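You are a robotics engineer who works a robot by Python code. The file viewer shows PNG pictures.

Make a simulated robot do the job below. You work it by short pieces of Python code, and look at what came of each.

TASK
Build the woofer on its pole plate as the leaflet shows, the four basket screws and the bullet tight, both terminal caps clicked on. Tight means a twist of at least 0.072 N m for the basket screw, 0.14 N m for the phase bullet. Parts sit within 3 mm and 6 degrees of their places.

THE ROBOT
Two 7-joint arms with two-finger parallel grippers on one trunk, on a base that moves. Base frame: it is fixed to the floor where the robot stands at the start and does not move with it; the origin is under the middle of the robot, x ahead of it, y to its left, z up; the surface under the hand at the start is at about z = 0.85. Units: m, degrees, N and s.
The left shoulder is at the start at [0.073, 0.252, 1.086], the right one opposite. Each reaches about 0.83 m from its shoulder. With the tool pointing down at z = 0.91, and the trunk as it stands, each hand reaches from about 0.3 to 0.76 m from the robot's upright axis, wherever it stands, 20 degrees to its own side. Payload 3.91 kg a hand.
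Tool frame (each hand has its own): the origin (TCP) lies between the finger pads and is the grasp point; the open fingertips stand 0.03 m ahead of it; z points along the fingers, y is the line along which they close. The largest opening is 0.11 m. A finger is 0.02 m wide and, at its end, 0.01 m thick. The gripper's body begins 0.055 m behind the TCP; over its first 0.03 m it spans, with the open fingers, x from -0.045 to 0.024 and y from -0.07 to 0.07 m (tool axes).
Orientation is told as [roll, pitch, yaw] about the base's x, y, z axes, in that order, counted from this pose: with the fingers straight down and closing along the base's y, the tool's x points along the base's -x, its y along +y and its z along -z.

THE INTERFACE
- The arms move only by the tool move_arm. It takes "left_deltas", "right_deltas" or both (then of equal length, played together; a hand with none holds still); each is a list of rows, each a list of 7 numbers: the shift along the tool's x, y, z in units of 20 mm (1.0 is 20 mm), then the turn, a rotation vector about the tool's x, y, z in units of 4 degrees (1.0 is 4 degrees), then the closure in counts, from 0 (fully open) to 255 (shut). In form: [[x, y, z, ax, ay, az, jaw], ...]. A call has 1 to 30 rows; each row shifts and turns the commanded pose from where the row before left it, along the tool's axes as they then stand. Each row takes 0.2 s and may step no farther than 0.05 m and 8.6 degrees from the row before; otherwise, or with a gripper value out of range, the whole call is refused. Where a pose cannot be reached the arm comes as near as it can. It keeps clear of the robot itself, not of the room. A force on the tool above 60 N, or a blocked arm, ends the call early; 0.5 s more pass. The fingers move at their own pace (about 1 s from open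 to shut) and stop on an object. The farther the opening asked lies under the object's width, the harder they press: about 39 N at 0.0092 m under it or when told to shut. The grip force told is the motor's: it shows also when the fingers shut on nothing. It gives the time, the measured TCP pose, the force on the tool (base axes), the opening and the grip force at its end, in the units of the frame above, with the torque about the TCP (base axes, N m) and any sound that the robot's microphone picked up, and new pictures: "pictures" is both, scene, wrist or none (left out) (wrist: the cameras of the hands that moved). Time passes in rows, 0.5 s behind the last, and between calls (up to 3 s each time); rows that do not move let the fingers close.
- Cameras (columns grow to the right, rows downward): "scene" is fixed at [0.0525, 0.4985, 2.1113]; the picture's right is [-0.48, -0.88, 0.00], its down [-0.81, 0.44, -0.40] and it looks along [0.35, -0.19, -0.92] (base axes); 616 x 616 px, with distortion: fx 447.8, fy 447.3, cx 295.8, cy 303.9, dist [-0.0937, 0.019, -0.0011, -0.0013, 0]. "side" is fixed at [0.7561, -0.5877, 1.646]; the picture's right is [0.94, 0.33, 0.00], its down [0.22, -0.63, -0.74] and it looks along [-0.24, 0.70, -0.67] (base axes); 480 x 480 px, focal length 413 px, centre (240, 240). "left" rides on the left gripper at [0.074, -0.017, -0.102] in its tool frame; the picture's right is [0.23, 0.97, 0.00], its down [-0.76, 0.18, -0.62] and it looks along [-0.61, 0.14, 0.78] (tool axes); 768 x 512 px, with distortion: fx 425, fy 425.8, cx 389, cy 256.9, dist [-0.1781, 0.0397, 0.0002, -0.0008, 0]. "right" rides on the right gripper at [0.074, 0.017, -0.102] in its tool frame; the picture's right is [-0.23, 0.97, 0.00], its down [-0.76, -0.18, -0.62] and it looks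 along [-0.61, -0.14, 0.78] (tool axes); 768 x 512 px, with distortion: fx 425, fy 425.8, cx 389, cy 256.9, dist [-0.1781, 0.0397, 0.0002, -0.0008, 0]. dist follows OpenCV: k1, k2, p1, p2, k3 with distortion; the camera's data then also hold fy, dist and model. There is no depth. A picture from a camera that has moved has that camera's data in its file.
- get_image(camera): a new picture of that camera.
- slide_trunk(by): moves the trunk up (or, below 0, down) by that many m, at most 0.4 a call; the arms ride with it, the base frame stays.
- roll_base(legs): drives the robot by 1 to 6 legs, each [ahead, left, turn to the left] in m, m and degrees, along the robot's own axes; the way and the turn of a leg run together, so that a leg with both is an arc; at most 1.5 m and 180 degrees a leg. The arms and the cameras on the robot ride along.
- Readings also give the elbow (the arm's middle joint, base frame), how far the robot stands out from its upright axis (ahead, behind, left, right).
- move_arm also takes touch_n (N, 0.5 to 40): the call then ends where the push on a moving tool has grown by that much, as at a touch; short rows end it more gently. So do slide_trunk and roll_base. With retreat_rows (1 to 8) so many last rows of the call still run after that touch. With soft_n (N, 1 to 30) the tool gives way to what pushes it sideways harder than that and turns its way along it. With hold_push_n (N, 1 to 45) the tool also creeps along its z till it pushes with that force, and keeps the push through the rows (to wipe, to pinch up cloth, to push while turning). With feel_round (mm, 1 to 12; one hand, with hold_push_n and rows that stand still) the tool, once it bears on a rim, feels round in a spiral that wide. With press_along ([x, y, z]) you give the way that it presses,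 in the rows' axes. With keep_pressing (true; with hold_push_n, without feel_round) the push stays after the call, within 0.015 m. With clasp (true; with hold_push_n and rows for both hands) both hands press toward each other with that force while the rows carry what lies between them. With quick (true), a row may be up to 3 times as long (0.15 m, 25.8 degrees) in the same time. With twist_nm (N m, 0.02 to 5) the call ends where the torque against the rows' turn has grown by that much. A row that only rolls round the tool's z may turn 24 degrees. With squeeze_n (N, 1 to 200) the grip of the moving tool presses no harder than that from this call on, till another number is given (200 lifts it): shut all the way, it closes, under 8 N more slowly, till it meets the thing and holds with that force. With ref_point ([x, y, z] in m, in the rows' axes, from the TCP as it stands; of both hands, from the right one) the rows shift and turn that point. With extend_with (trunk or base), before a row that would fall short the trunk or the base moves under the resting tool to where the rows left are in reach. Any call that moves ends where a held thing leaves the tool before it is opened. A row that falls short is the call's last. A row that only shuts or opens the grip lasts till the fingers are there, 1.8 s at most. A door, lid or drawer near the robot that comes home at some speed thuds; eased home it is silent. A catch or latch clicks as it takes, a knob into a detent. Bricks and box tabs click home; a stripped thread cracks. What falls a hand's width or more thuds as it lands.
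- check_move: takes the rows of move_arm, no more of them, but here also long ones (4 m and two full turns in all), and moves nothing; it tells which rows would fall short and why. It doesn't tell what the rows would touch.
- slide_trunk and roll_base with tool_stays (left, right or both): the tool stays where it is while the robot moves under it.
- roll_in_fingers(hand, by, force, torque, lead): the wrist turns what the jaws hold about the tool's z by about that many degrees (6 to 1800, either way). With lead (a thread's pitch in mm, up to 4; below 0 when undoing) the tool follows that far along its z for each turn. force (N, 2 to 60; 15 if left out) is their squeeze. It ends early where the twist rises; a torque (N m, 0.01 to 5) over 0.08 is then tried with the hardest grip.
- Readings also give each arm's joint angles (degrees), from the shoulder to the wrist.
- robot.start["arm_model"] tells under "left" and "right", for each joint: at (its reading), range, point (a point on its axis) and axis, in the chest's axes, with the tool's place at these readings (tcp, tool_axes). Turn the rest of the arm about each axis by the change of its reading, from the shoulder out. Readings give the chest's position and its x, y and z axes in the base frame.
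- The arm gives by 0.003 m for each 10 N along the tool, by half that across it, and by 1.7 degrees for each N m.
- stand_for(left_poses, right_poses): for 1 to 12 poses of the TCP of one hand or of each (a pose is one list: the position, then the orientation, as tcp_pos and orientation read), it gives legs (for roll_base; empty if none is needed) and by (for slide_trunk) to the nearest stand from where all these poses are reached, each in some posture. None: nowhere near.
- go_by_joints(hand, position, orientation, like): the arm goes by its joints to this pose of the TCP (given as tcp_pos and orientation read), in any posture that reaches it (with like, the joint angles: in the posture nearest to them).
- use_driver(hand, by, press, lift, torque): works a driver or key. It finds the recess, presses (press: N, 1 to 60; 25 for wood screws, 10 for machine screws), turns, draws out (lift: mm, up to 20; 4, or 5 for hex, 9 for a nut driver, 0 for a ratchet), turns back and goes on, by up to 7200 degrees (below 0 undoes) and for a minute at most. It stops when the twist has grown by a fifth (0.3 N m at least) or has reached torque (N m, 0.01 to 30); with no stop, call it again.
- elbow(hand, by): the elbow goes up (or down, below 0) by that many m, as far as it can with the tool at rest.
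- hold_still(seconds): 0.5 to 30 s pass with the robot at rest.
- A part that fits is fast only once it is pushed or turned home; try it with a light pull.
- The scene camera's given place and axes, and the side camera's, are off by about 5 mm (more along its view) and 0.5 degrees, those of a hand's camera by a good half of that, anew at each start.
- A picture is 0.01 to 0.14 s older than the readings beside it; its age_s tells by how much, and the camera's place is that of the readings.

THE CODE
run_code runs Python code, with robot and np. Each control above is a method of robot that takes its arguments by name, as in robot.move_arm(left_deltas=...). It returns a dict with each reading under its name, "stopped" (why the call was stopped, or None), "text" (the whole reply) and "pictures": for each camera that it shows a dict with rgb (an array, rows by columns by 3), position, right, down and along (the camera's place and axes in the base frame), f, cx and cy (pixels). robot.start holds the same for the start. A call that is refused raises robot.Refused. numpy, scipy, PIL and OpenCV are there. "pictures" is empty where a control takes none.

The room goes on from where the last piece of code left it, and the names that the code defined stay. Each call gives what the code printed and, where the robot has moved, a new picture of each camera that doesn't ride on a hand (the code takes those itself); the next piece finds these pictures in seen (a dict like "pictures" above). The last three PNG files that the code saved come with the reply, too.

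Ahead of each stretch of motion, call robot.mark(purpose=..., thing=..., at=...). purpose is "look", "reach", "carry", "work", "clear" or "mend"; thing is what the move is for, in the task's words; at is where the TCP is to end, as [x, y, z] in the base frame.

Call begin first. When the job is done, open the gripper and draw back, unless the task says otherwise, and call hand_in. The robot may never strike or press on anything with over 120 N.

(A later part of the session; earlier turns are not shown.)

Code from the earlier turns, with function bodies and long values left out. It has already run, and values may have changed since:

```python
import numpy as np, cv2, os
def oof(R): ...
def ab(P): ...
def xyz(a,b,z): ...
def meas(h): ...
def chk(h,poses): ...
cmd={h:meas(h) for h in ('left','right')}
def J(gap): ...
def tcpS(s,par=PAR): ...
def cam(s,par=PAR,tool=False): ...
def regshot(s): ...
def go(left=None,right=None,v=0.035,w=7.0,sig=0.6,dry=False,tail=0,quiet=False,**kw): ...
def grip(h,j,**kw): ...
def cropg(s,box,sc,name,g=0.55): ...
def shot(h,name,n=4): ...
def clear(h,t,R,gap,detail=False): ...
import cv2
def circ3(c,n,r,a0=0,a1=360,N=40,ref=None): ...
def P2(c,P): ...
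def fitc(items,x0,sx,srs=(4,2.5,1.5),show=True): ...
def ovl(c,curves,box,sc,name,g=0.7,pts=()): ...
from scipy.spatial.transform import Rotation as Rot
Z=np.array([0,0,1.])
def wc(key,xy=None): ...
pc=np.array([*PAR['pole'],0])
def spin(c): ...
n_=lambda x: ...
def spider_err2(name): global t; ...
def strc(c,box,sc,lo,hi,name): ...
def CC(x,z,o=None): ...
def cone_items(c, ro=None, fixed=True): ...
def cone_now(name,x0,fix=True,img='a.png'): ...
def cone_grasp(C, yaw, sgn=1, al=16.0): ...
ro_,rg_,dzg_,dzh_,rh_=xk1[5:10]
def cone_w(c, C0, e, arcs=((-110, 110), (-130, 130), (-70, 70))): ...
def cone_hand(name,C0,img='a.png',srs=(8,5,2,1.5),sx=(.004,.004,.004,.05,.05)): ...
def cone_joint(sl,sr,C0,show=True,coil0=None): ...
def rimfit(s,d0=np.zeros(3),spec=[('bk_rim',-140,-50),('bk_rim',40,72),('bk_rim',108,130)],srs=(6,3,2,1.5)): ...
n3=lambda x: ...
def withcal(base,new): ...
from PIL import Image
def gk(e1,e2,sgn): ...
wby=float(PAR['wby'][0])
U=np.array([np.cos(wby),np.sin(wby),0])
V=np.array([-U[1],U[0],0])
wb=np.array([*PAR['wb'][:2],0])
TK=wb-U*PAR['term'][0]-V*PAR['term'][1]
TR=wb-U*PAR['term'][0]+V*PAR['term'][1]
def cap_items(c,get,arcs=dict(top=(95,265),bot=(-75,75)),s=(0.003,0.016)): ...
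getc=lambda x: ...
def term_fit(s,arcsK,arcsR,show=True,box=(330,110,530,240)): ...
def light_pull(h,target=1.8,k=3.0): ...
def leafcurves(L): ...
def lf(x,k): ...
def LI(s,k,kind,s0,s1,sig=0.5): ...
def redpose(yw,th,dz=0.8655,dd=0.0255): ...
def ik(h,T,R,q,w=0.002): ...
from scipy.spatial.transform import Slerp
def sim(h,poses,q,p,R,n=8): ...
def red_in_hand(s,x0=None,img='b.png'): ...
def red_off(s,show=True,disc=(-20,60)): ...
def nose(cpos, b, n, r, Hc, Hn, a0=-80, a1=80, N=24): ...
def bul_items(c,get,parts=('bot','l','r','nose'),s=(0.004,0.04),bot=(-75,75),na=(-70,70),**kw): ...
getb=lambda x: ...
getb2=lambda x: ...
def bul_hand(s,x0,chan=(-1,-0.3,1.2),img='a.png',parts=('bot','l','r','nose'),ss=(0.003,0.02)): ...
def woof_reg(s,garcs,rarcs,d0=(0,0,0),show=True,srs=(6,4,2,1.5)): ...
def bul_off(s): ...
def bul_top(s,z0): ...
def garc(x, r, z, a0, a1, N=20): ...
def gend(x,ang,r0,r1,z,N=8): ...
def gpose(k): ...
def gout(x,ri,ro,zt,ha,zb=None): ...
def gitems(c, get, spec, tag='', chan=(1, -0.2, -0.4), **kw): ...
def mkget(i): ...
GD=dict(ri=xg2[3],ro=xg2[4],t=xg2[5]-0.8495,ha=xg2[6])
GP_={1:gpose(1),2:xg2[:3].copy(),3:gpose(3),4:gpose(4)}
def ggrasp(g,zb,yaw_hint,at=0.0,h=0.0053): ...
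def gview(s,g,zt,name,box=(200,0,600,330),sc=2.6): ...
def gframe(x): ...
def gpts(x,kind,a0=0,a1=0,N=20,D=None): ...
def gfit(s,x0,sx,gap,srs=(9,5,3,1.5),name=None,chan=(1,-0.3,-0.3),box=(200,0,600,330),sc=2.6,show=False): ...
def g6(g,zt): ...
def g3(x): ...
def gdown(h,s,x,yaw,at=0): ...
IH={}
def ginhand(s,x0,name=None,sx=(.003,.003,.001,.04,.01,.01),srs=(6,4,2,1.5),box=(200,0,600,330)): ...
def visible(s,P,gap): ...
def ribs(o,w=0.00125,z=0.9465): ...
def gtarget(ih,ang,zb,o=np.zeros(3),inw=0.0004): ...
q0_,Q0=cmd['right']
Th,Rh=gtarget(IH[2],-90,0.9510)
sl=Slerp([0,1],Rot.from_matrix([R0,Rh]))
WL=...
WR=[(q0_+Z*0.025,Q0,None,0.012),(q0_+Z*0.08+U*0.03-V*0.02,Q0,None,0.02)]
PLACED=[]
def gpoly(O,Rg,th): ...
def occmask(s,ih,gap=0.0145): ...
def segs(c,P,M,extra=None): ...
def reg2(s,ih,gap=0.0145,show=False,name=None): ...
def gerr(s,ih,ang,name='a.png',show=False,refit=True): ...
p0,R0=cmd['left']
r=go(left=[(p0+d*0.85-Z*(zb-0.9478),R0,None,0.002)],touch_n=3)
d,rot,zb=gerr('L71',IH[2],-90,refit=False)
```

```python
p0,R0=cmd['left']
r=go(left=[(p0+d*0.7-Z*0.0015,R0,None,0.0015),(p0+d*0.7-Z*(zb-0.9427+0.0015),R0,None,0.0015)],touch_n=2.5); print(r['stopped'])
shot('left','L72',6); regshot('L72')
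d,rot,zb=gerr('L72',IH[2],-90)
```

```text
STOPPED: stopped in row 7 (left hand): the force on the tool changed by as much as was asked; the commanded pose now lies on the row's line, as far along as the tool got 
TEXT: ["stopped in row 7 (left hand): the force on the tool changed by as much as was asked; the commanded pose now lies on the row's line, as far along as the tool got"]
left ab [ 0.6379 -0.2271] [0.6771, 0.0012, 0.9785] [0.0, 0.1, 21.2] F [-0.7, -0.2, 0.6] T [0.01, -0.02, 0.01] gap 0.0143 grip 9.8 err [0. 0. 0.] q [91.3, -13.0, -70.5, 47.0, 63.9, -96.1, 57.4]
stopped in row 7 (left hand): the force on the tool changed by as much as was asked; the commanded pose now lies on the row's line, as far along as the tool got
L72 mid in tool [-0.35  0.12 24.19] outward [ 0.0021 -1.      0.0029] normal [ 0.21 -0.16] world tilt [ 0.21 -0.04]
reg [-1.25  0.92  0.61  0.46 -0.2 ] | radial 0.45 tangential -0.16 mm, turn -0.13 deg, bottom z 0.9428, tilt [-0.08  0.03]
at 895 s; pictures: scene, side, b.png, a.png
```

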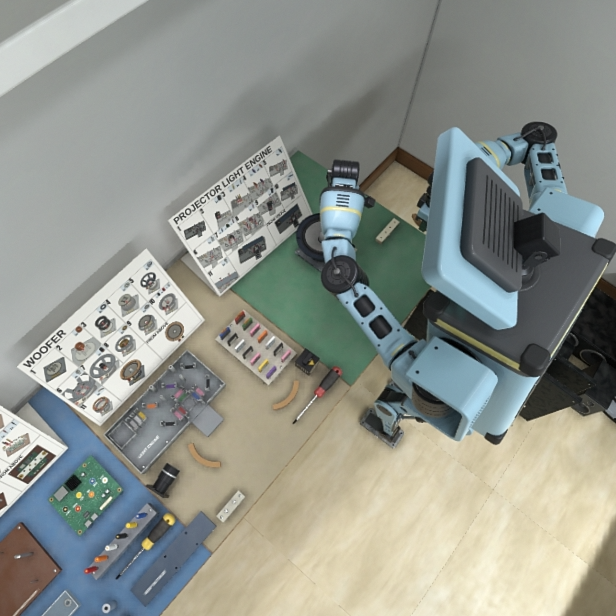

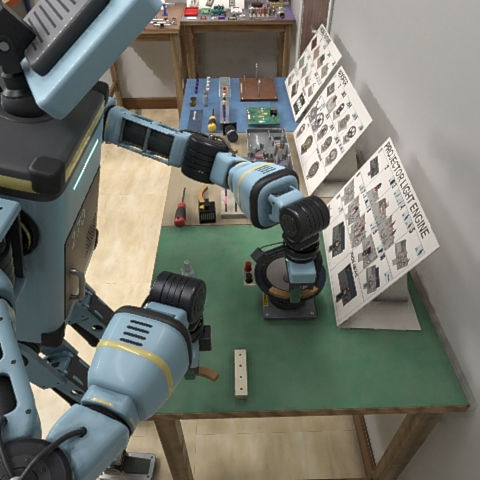

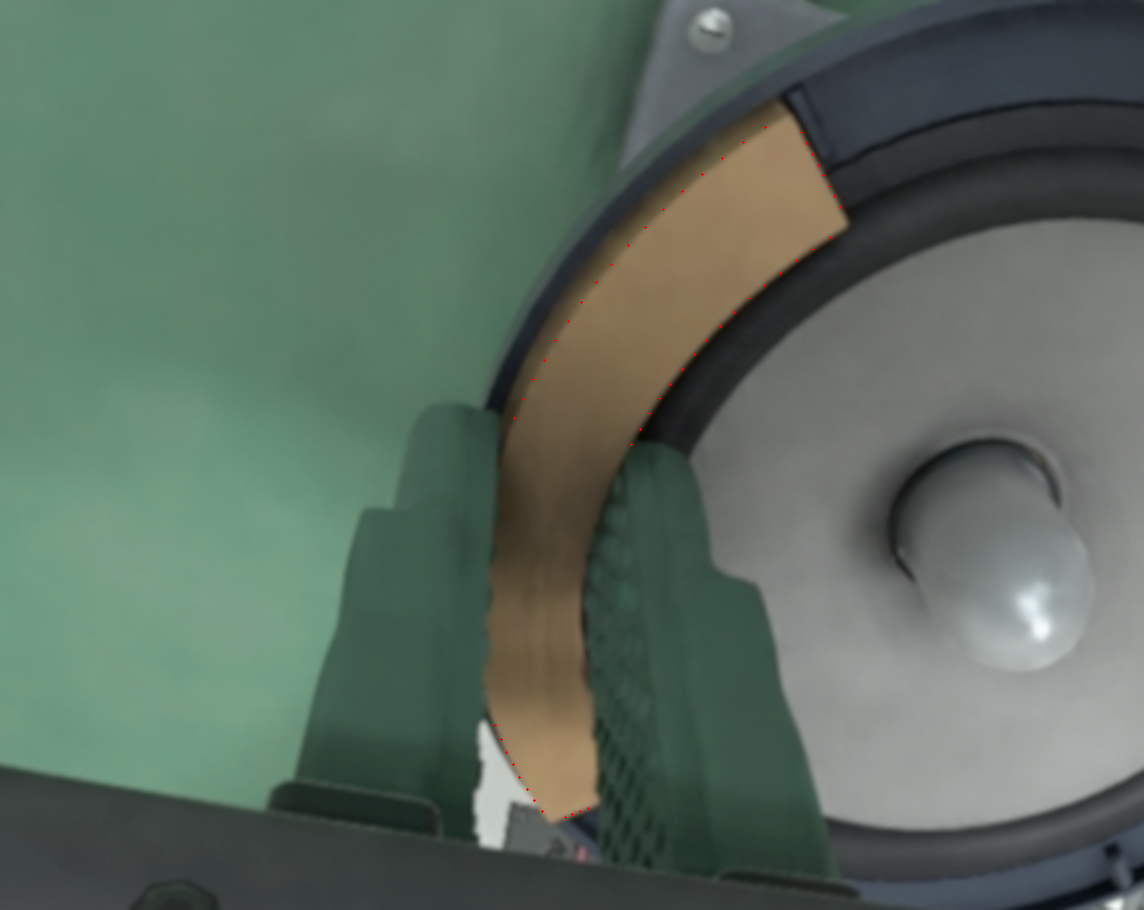

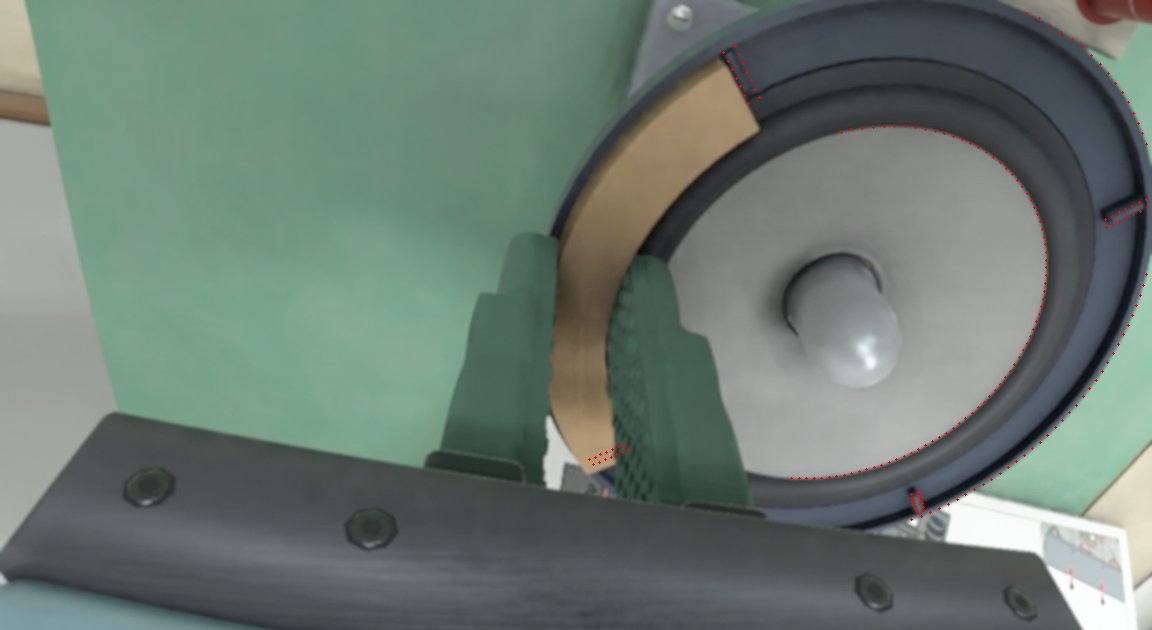

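```python
robot.mark(purpose='clear',thing='cork gasket',at=(meas('left')[0]+Z*0.04).tolist())
r=grip('left',J(0.021)); PLACED.append(-90)
for h in ('left','right'): cmd[h]=meas(h)
p0,R0=cmd['left']; q0_,Q0=cmd['right']
T4,RG4,ps=ggrasp(GP_[4],0.8495,0)
WL=[(p0+Z*0.03,R0,None,0.013),(p0+Z*0.045+V*0.10-U*0.01,R0,J(0.025),0.04),(xyz(0.50,0.42,1.0),RG4,J(0.025),0.048),(T4+Z*0.07,RG4,J(0.025),0.035),(T4+Z*0.022,RG4,J(0.025),0.016)]
Th,Rh=gtarget(IH[1],0,0.9510); sl=Slerp([0,1],Rot.from_matrix([Q0,Rh]))
WR=[(q0_+Z*0.05+U*0.05,sl(0.1).as_matrix(),None,0.01),(Th+Z*0.035-V*0.09-U*0.05,sl(0.75).as_matrix(),None,0.025),(Th+Z*0.028,Rh,None,0.022),(Th,Rh,None,0.009)]
print(chk('left',[(w[0],w[1]) for w in WL]+[(T4,RG4)]),clear('left',T4,RG4,0.025,True))
robot.mark(purpose='carry',thing='cork gasket',at=(Th-Z*0.008).tolist())
r=go(left=WL,right=WR); print(r['stopped'])
shot('left','L73',6); regshot('L73'); shot('right','R91',6); regshot('R91')
d,rot,zb=gerr('R91',IH[1],0,show=True)
gview('L73',GP_[4],0.8606,'c.png')
```

```text
left ab [ 0.6379 -0.227 ] [0.6771, 0.0013, 0.9784] [0.0, 0.2, 21.2] F [0.6, -0.7, -0.3] T [0.01, -0.04, -0.03] gap 0.0213 grip 0.0 err [ 0.   0.1 -0.1] q [91.2, -13.0, -70.5, 47.0, 63.9, -96.1, 57.4]
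every row is in reach {'fing': 25, 'rail': 60, 'box': 54, 'flange': 98, 'motor': 135, 'cam': 123}
left ab [0.4624 0.5516] [0.2494, 0.6752, 0.9052] [-0.1, -0.1, 29.6] F [-0.6, 0.0, 0.8] T [0.01, 0.01, 0.02] gap 0.0254 grip 0.1 err [-0.7 -3.4 -1.4] q [63.5, 83.6, -64.8, 68.7, 92.2, -72.3, -6.5]
right ab [ 0.7081 -0.1525] [0.7181, 0.0951, 0.9841] [0.1, -0.1, -69.7] F [0.4, 0.1, -0.6] T [0.03, 0.0, 0.01] gap 0.0146 grip 10.0 err [-1.6  1.5 -0.8] q [98.9, -3.4, -82.9, 39.8, -100.5, 89.3, -47.5]
None
R91 mid in tool [-0.03 -0.21 23.14] outward [ 0.0214  0.9996 -0.0205] normal [ 0.78 -1.19] world tilt [-0.38 -1.49]
   cone 4 mean -0.34 sd 0.15
   cone 80 mean -0.02 sd 0.13
   rim 33 mean 0.00 sd 0.17
   rim 7 mean -0.06 sd 0.09
   rim 14 mean 0.30 sd 0.12
reg [-0.74 -0.17 -0.25  0.9   0.83] | radial -0.03 tangential 1.08 mm, turn 0.36 deg, bottom z 0.9503, tilt [-0.21  0.06]
at 901 s; pictures: scene, side, b.png, a.png, c.png
```

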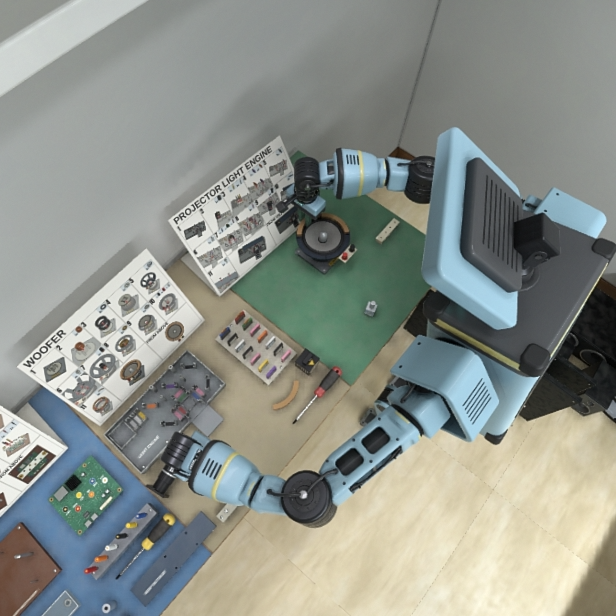

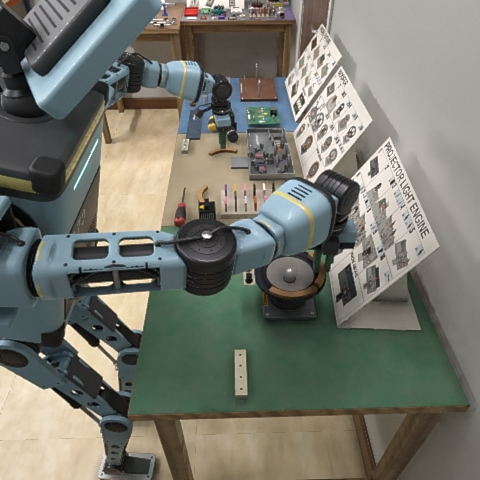

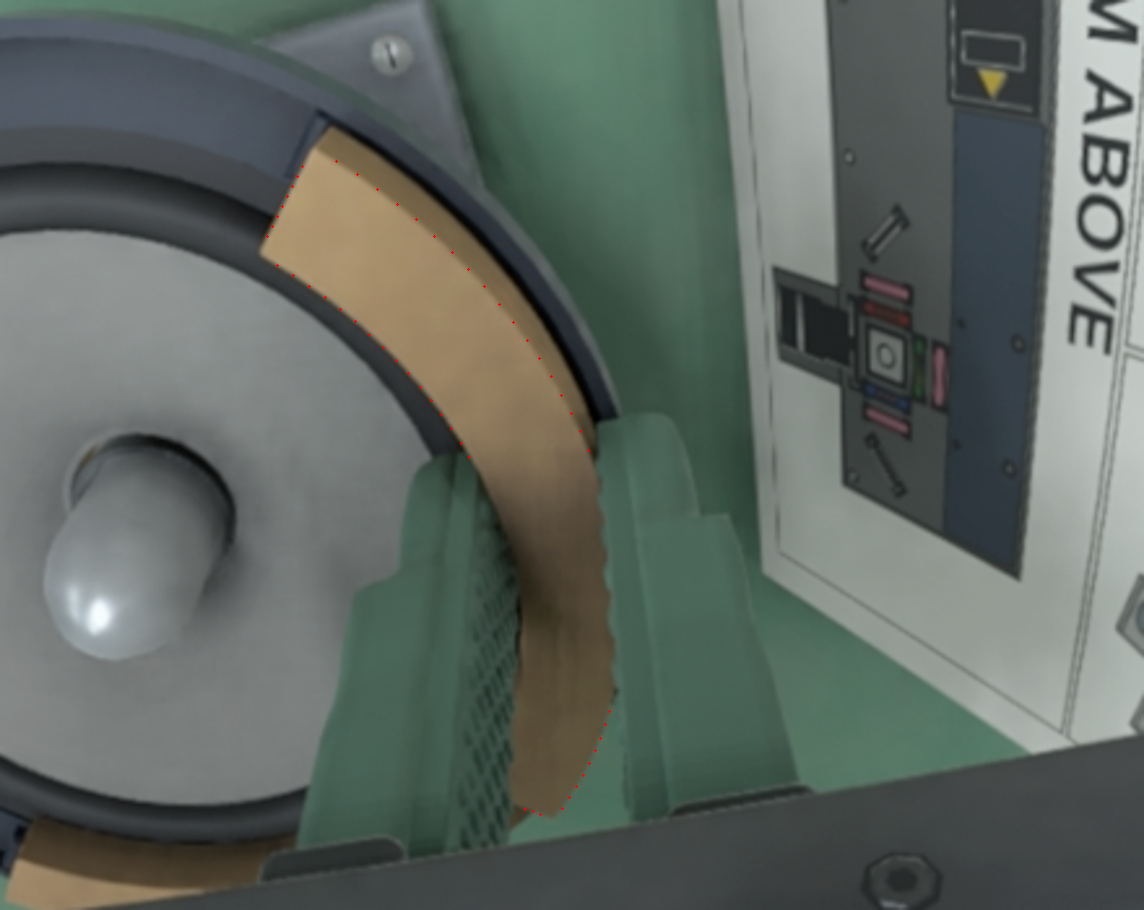

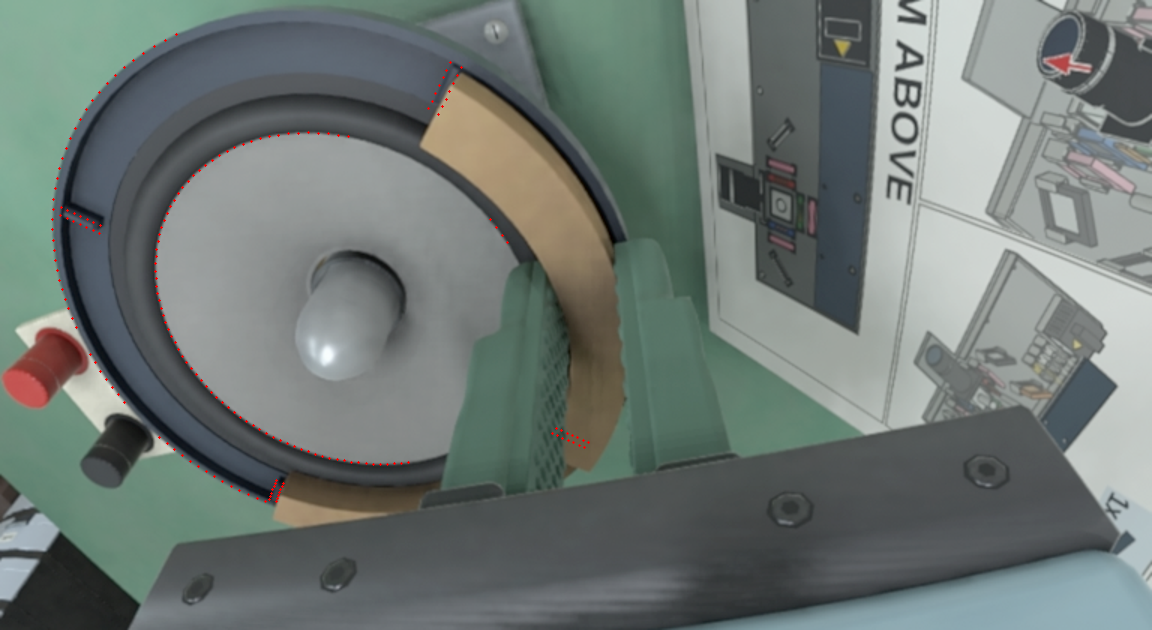

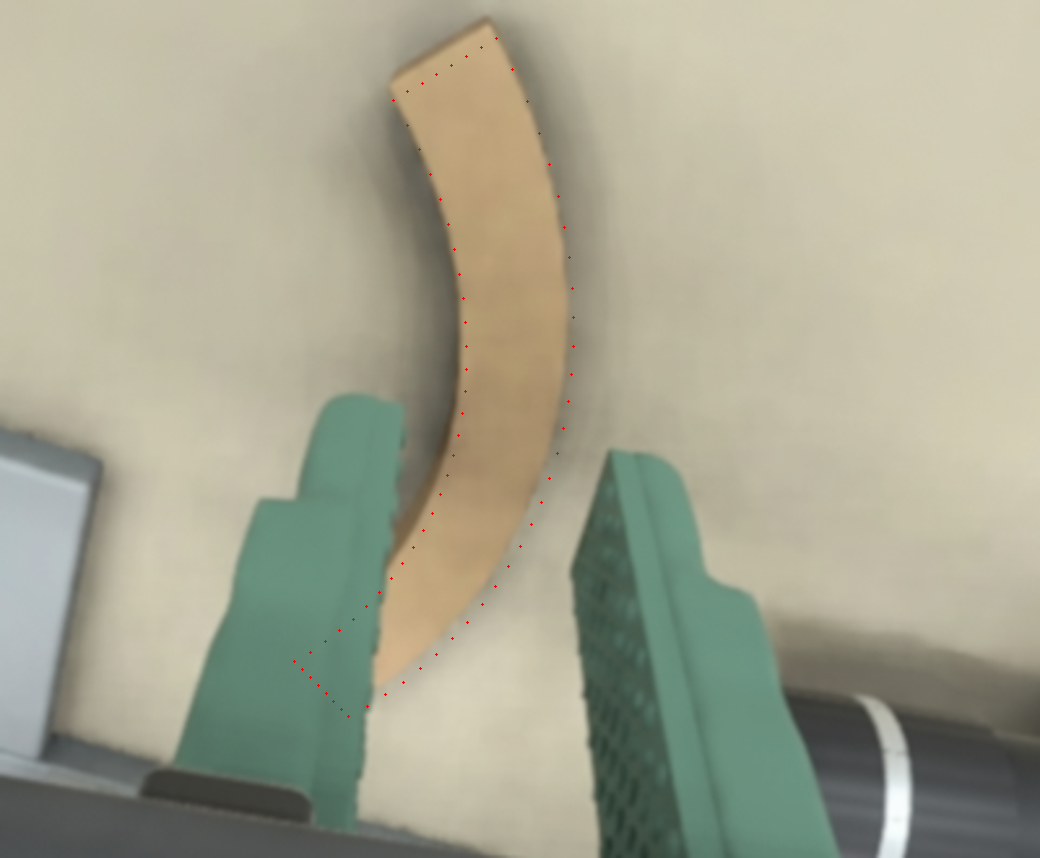

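```python
def ribview(s,os_,name='a.png'):
    c=cam(s); W_=Image.new('RGB',(400*3,400*len(os_)))
    for j,o in enumerate(os_):
        cur=ribs(o,w=0.0011)+[circ3(wb+o+Z*0.9465,Z,0.0806,N=240),circ3(wb+o+Z*0.9465,Z,0.0826,N=240)]; i=0
        for a in (45,135,225,315):
            e=np.array([np.cos(wby+np.radians(a)),np.sin(wby+np.radians(a)),0]); u,v=P2(c,(wb+e*0.076+Z*0.9465)[None])[0].astype(int)
            if i<3 and 20<u<748 and 0<v<480 and not(330<u<440 and v>250):
                v=max(v,20); W_.paste(ovl(c,cur,(u-20,v-20,u+20,v+20),10,None,g=0.4),(400*i,400*j)); i+=1
    W_.save(name)
oA=reg2('R91',IH[1])
ribview('R91',[oA[:3],oA[:3]+np.r_[oA[3:5]-[0.00046,-0.00015],0]])
ribview('L70',[reg2('L70',IH[2])[:3]],'b.png')
```

```text
at 901 s; pictures: a.png, b.png
```

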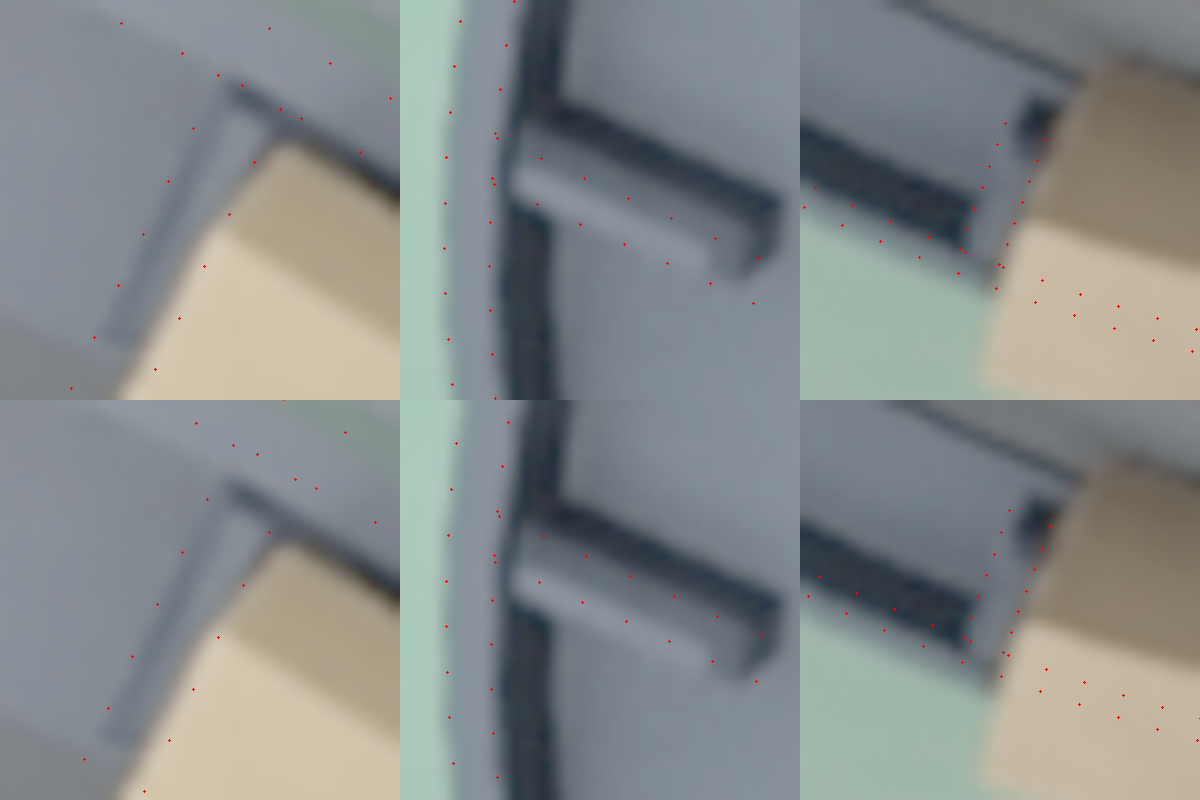

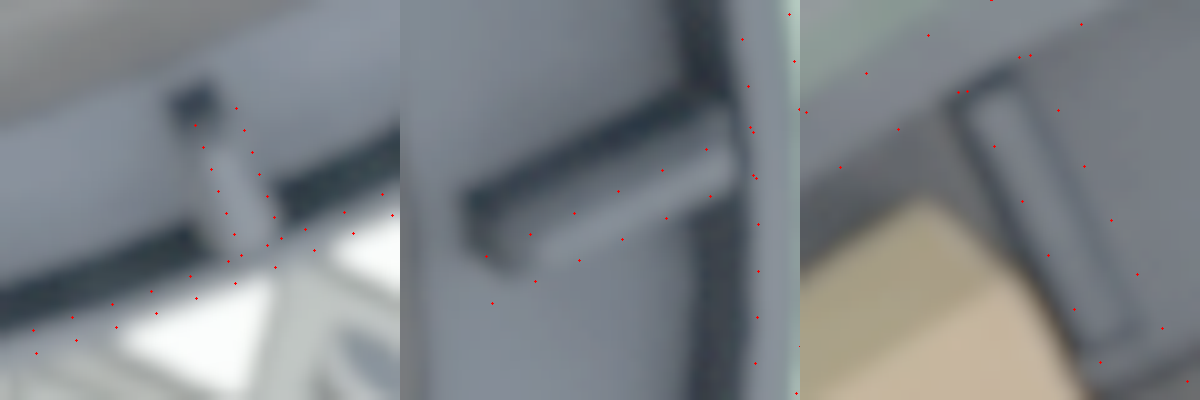

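```python
import inspect
print(d,rot,zb)
print(meas('right'),cmd['right'])
print(meas('left'),cmd['left'])
print(IH.keys(), PLACED)
```

```text
[ 0.0001362  -0.00110543 -0.        ] 0.35973767486536534 0.9502841214327217
(array([0.7181, 0.0951, 0.9841]), array([[-0.34693512,  0.93788645,  0.00224244],
       [ 0.93788751,  0.34693798, -0.00103141],
       [-0.00174533,  0.00174533, -0.99999695]])) (array([0.71973063, 0.09364735, 0.98486859]), array([[-3.40762304e-01,  9.40147744e-01, -1.80862870e-03],
       [ 9.40149268e-01,  3.40762899e-01,  2.23519749e-05],
       [ 6.37327717e-04, -1.69276423e-03, -9.99998364e-01]]))
(array([0.2494, 0.6752, 0.9052]), array([[-8.69493605e-01, -4.93938466e-01,  2.37964260e-03],
       [-4.93941114e-01,  8.69495110e-01, -6.55464727e-04],
       [-1.74532837e-03, -1.74532571e-03, -9.99996954e-01]])) (array([0.25009271, 0.67858207, 0.9066    ]), array([[-0.87224797, -0.48906389,  0.        ],
       [-0.48906389,  0.87224797,  0.        ],
       [ 0.        ,  0.        , -1.        ]]))
dict_keys([2, 1]) [-90]
at 901 s; pictures: none, as the robot has not moved
```

```python
p0,R0=cmd['right']
Rn=Rot.from_rotvec([0,0,-np.radians(rot*0.8)]).as_matrix()@R0
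robot.mark(purpose='carry',thing='gasket segment (far slot)',at=list(map(float,p0+d-Z*(zb-0.9427))))
r=go(right=[(p0+d*0.85-Z*(zb-0.9478),Rn,None,0.002)],touch_n=3)
shot('right','R92',6); regshot('R92')
d,rot,zb=gerr('R92',IH[1],0,refit=False)
```

```text
right ab [ 0.7067 -0.1563] [0.718, 0.0911, 0.9817] [0.1, -0.1, -70.3] F [-0.4, -0.1, -0.6] T [-0.02, -0.01, 0.02] gap 0.0146 grip 10.9 err [-1.8 -1.6 -0.7] q [98.8, -2.8, -83.0, 40.9, -100.5, 89.3, -46.7]
reg [-0.86 -0.68 -1.24  0.92  0.86] | radial -0.98 tangential -1.01 mm, turn -0.20 deg, bottom z 0.9492, tilt [-0.22  0.03]
at 902 s; pictures: scene, side, a.png
```

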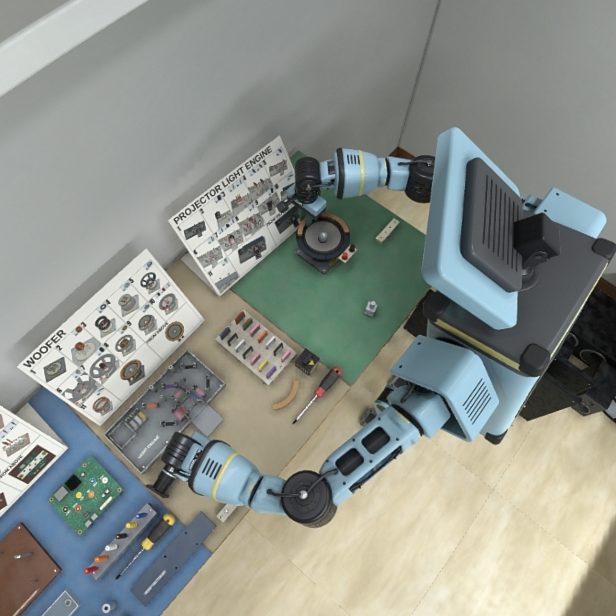

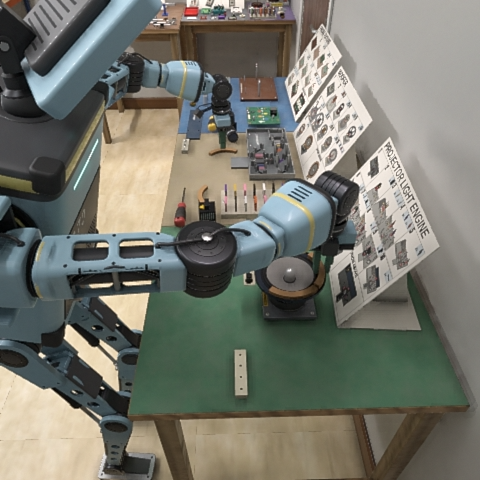

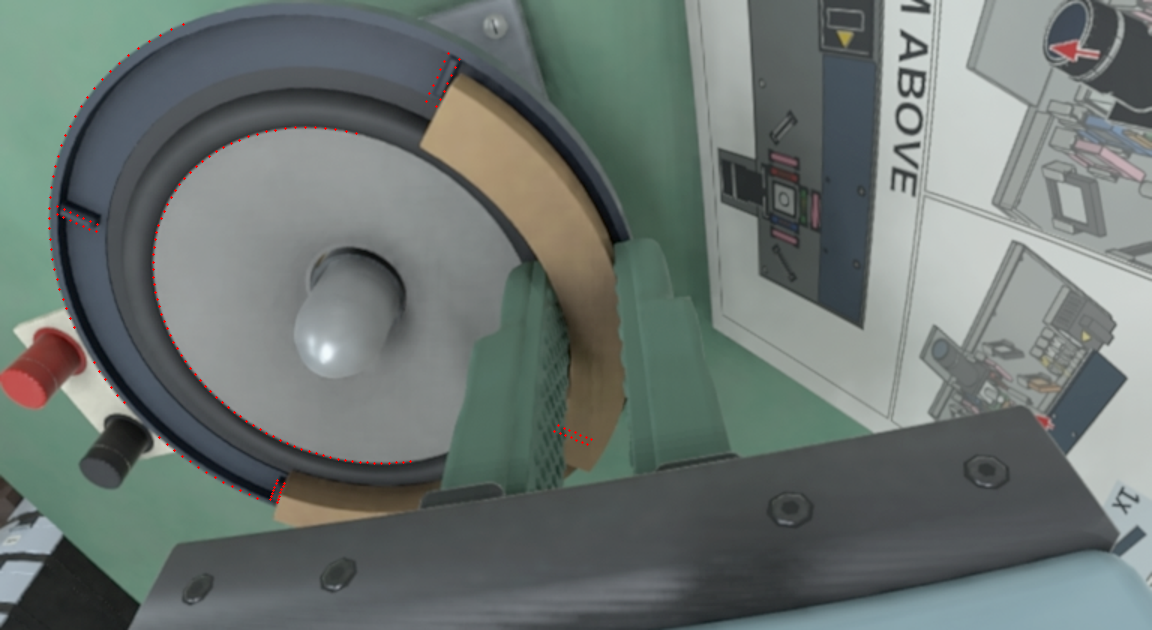

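```python
o=reg2('R92',IH[1],show=True)
print(o)
print(tcpS('R91'),tcpS('R92'))
cropg('R92',(240,10,420,180),6,'a.png',0.7)
cropg('R91',(240,10,420,180),6,'b.png',0.7)
```

```text
   cone 81 mean -0.03 sd 0.13
   rim 34 mean -0.00 sd 0.13
   rim 6 mean -0.05 sd 0.06
   rim 13 mean 0.28 sd 0.13
[-0.00086473 -0.00068465 -0.0012393   0.00092048  0.00085517]
(array([0.71886253, 0.09464647, 0.98389946]), array([[-0.34665311,  0.93799152,  0.00187828],
       [ 0.93799192,  0.34665543, -0.00108425],
       [-0.00166814,  0.00138595, -0.99999765]])) (array([0.71860031, 0.09183005, 0.98177974]), array([[-3.37509603e-01,  9.41320058e-01,  1.95348295e-03],
       [ 9.41321326e-01,  3.37511239e-01, -5.69353783e-04],
       [-1.19526659e-03,  1.64669280e-03, -9.99997930e-01]]))
at 902 s; pictures: a.png, b.png
```

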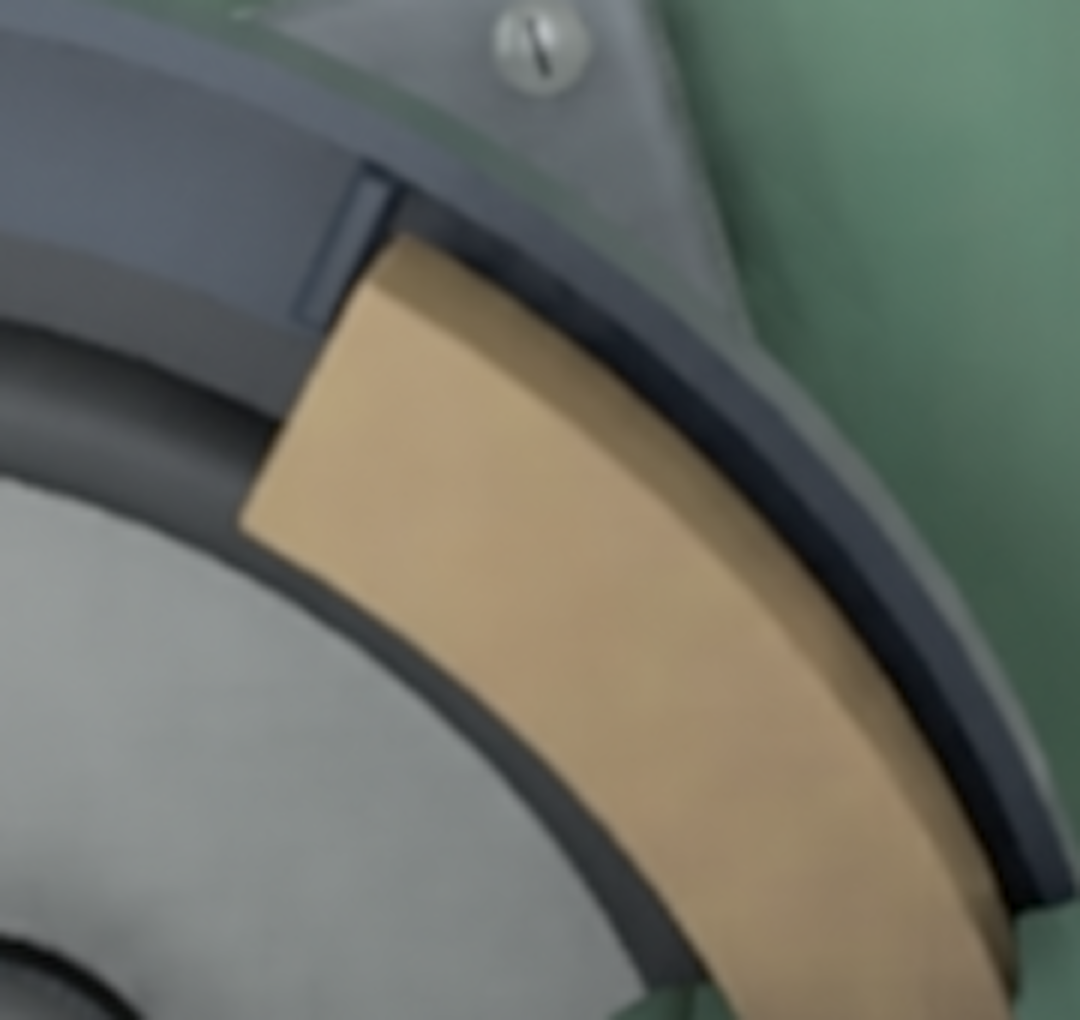

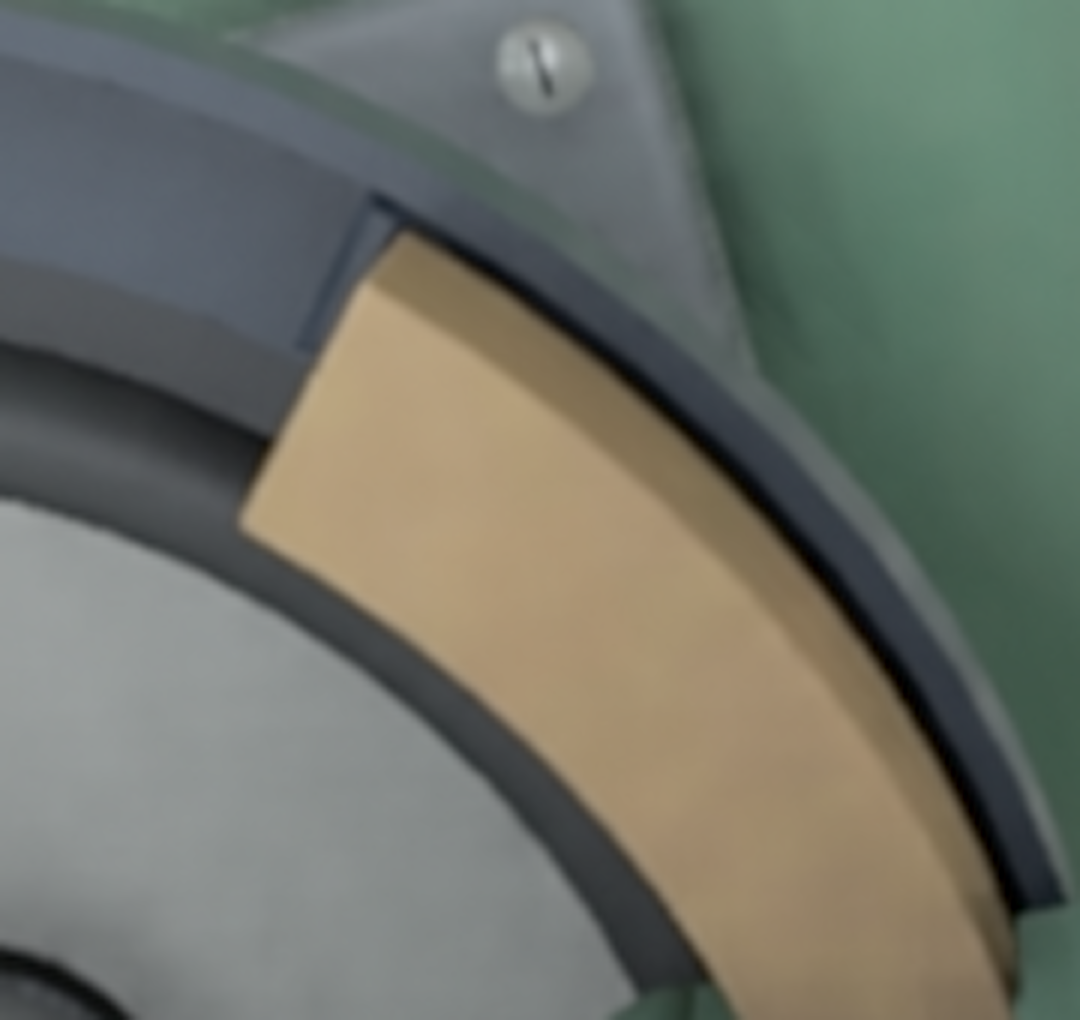

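```python
p0,R0=cmd['right']
print(d,zb)
r=go(right=[(p0+d*0.6-Z*(zb-0.9472),R0,None,0.002)],touch_n=2.5)
shot('right','R93',6); regshot('R93')
d,rot,zb=gerr('R93',IH[1],0,refit=False)
cropg('R93',(240,10,420,180),6,'b.png',0.7)
```

```text
[0.00027268 0.00118207 0.        ] 0.9491503601929098
right ab [ 0.7083 -0.1548] [0.719, 0.093, 0.98] [0.1, -0.1, -70.3] F [-0.3, 0.5, -0.8] T [0.0, -0.03, 0.0] gap 0.0146 grip 10.7 err [-1.  -0.4 -0.4] q [98.6, -3.2, -83.0, 40.1, -100.5, 89.0, -47.1]
reg [-0.99 -0.99 -0.48  0.96  0.86] | radial 0.05 tangential -0.64 mm, turn -0.15 deg, bottom z 0.9468, tilt [-0.15  0.11]
at 903 s; pictures: scene, side, a.png, b.png
```

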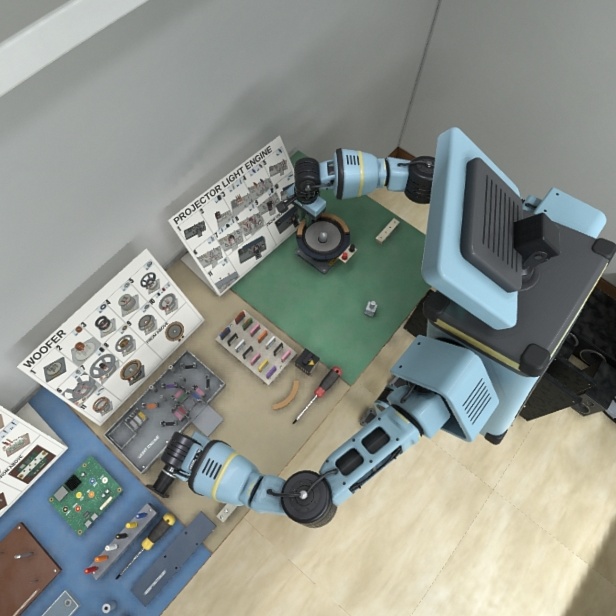

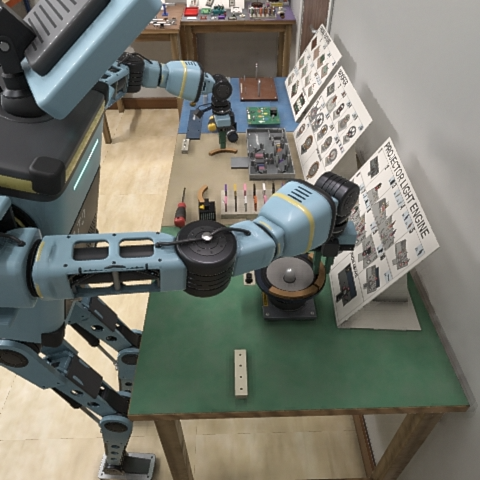

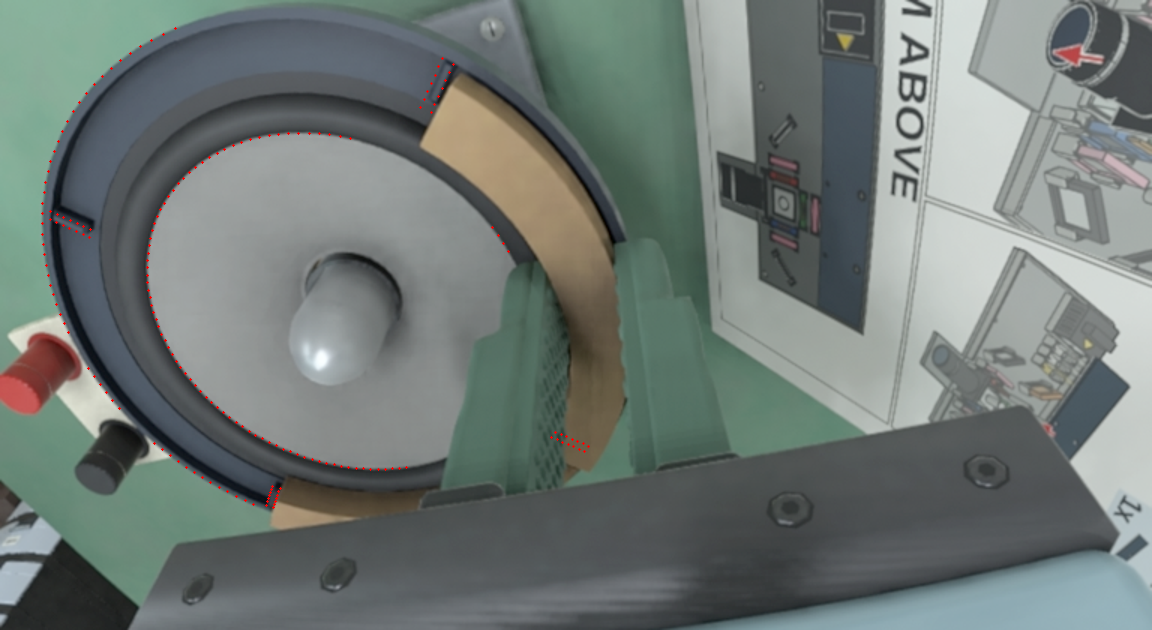

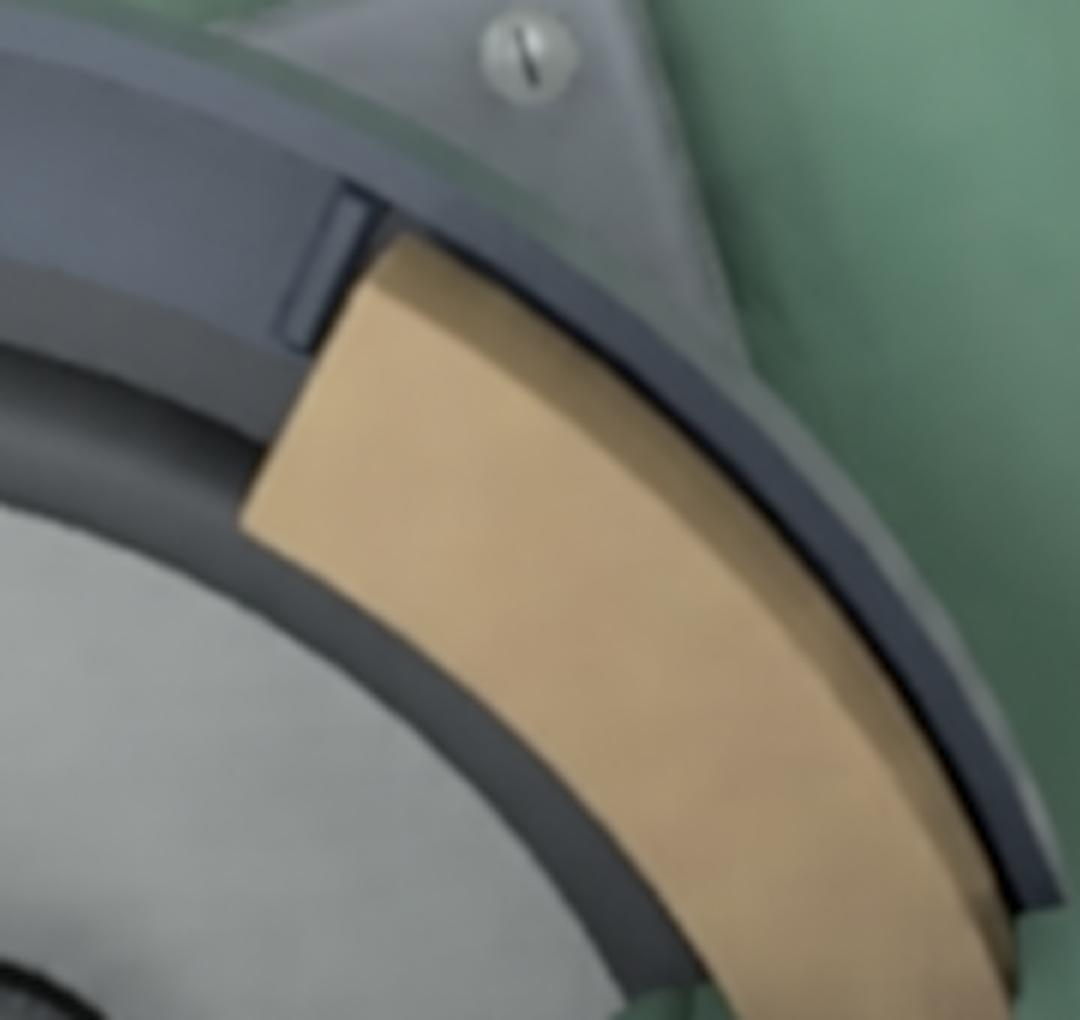

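```python
p0,R0=cmd['right']
r=go(right=[(p0+d*0.5-Z*.0015,R0,None,0.0015),(p0+d*0.5-Z*(zb-0.9427+0.0012),R0,None,0.0015)],touch_n=2.5)
shot('right','R94',6); regshot('R94')
d,rot,zb=gerr('R94',IH[1],0,refit=True)
cropg('R94',(240,10,420,180),6,'b.png',0.7)
```

```text
STOPPED: stopped in row 5 (right hand): the force on the tool changed by as much as was asked; the commanded pose now lies on the row's line, as far along as the tool got 
TEXT: ["stopped in row 5 (right hand): the force on the tool changed by as much as was asked; the commanded pose now lies on the row's line, as far along as the tool got"]
right ab [ 0.7071 -0.1554] [0.7181, 0.0921, 0.9789] [0.1, -0.1, -70.2] F [-0.3, 0.1, -0.4] T [0.01, -0.01, -0.01] gap 0.0146 grip 10.5 err [0. 0. 0.] q [98.4, -3.1, -83.1, 40.3, -100.6, 88.8, -46.9]
R94 mid in tool [ 0.1  -0.08 22.88] outward [ 0.0202  0.9997 -0.0141] normal [ 0.65 -0.82] world tilt [-0.34 -1.12]
reg [-0.83 -0.79  0.1   0.96  0.89] | radial -0.66 tangential -0.28 mm, turn -0.12 deg, bottom z 0.9447, tilt [-0.23  0.01]
at 905 s; pictures: scene, side, a.png, b.png
```

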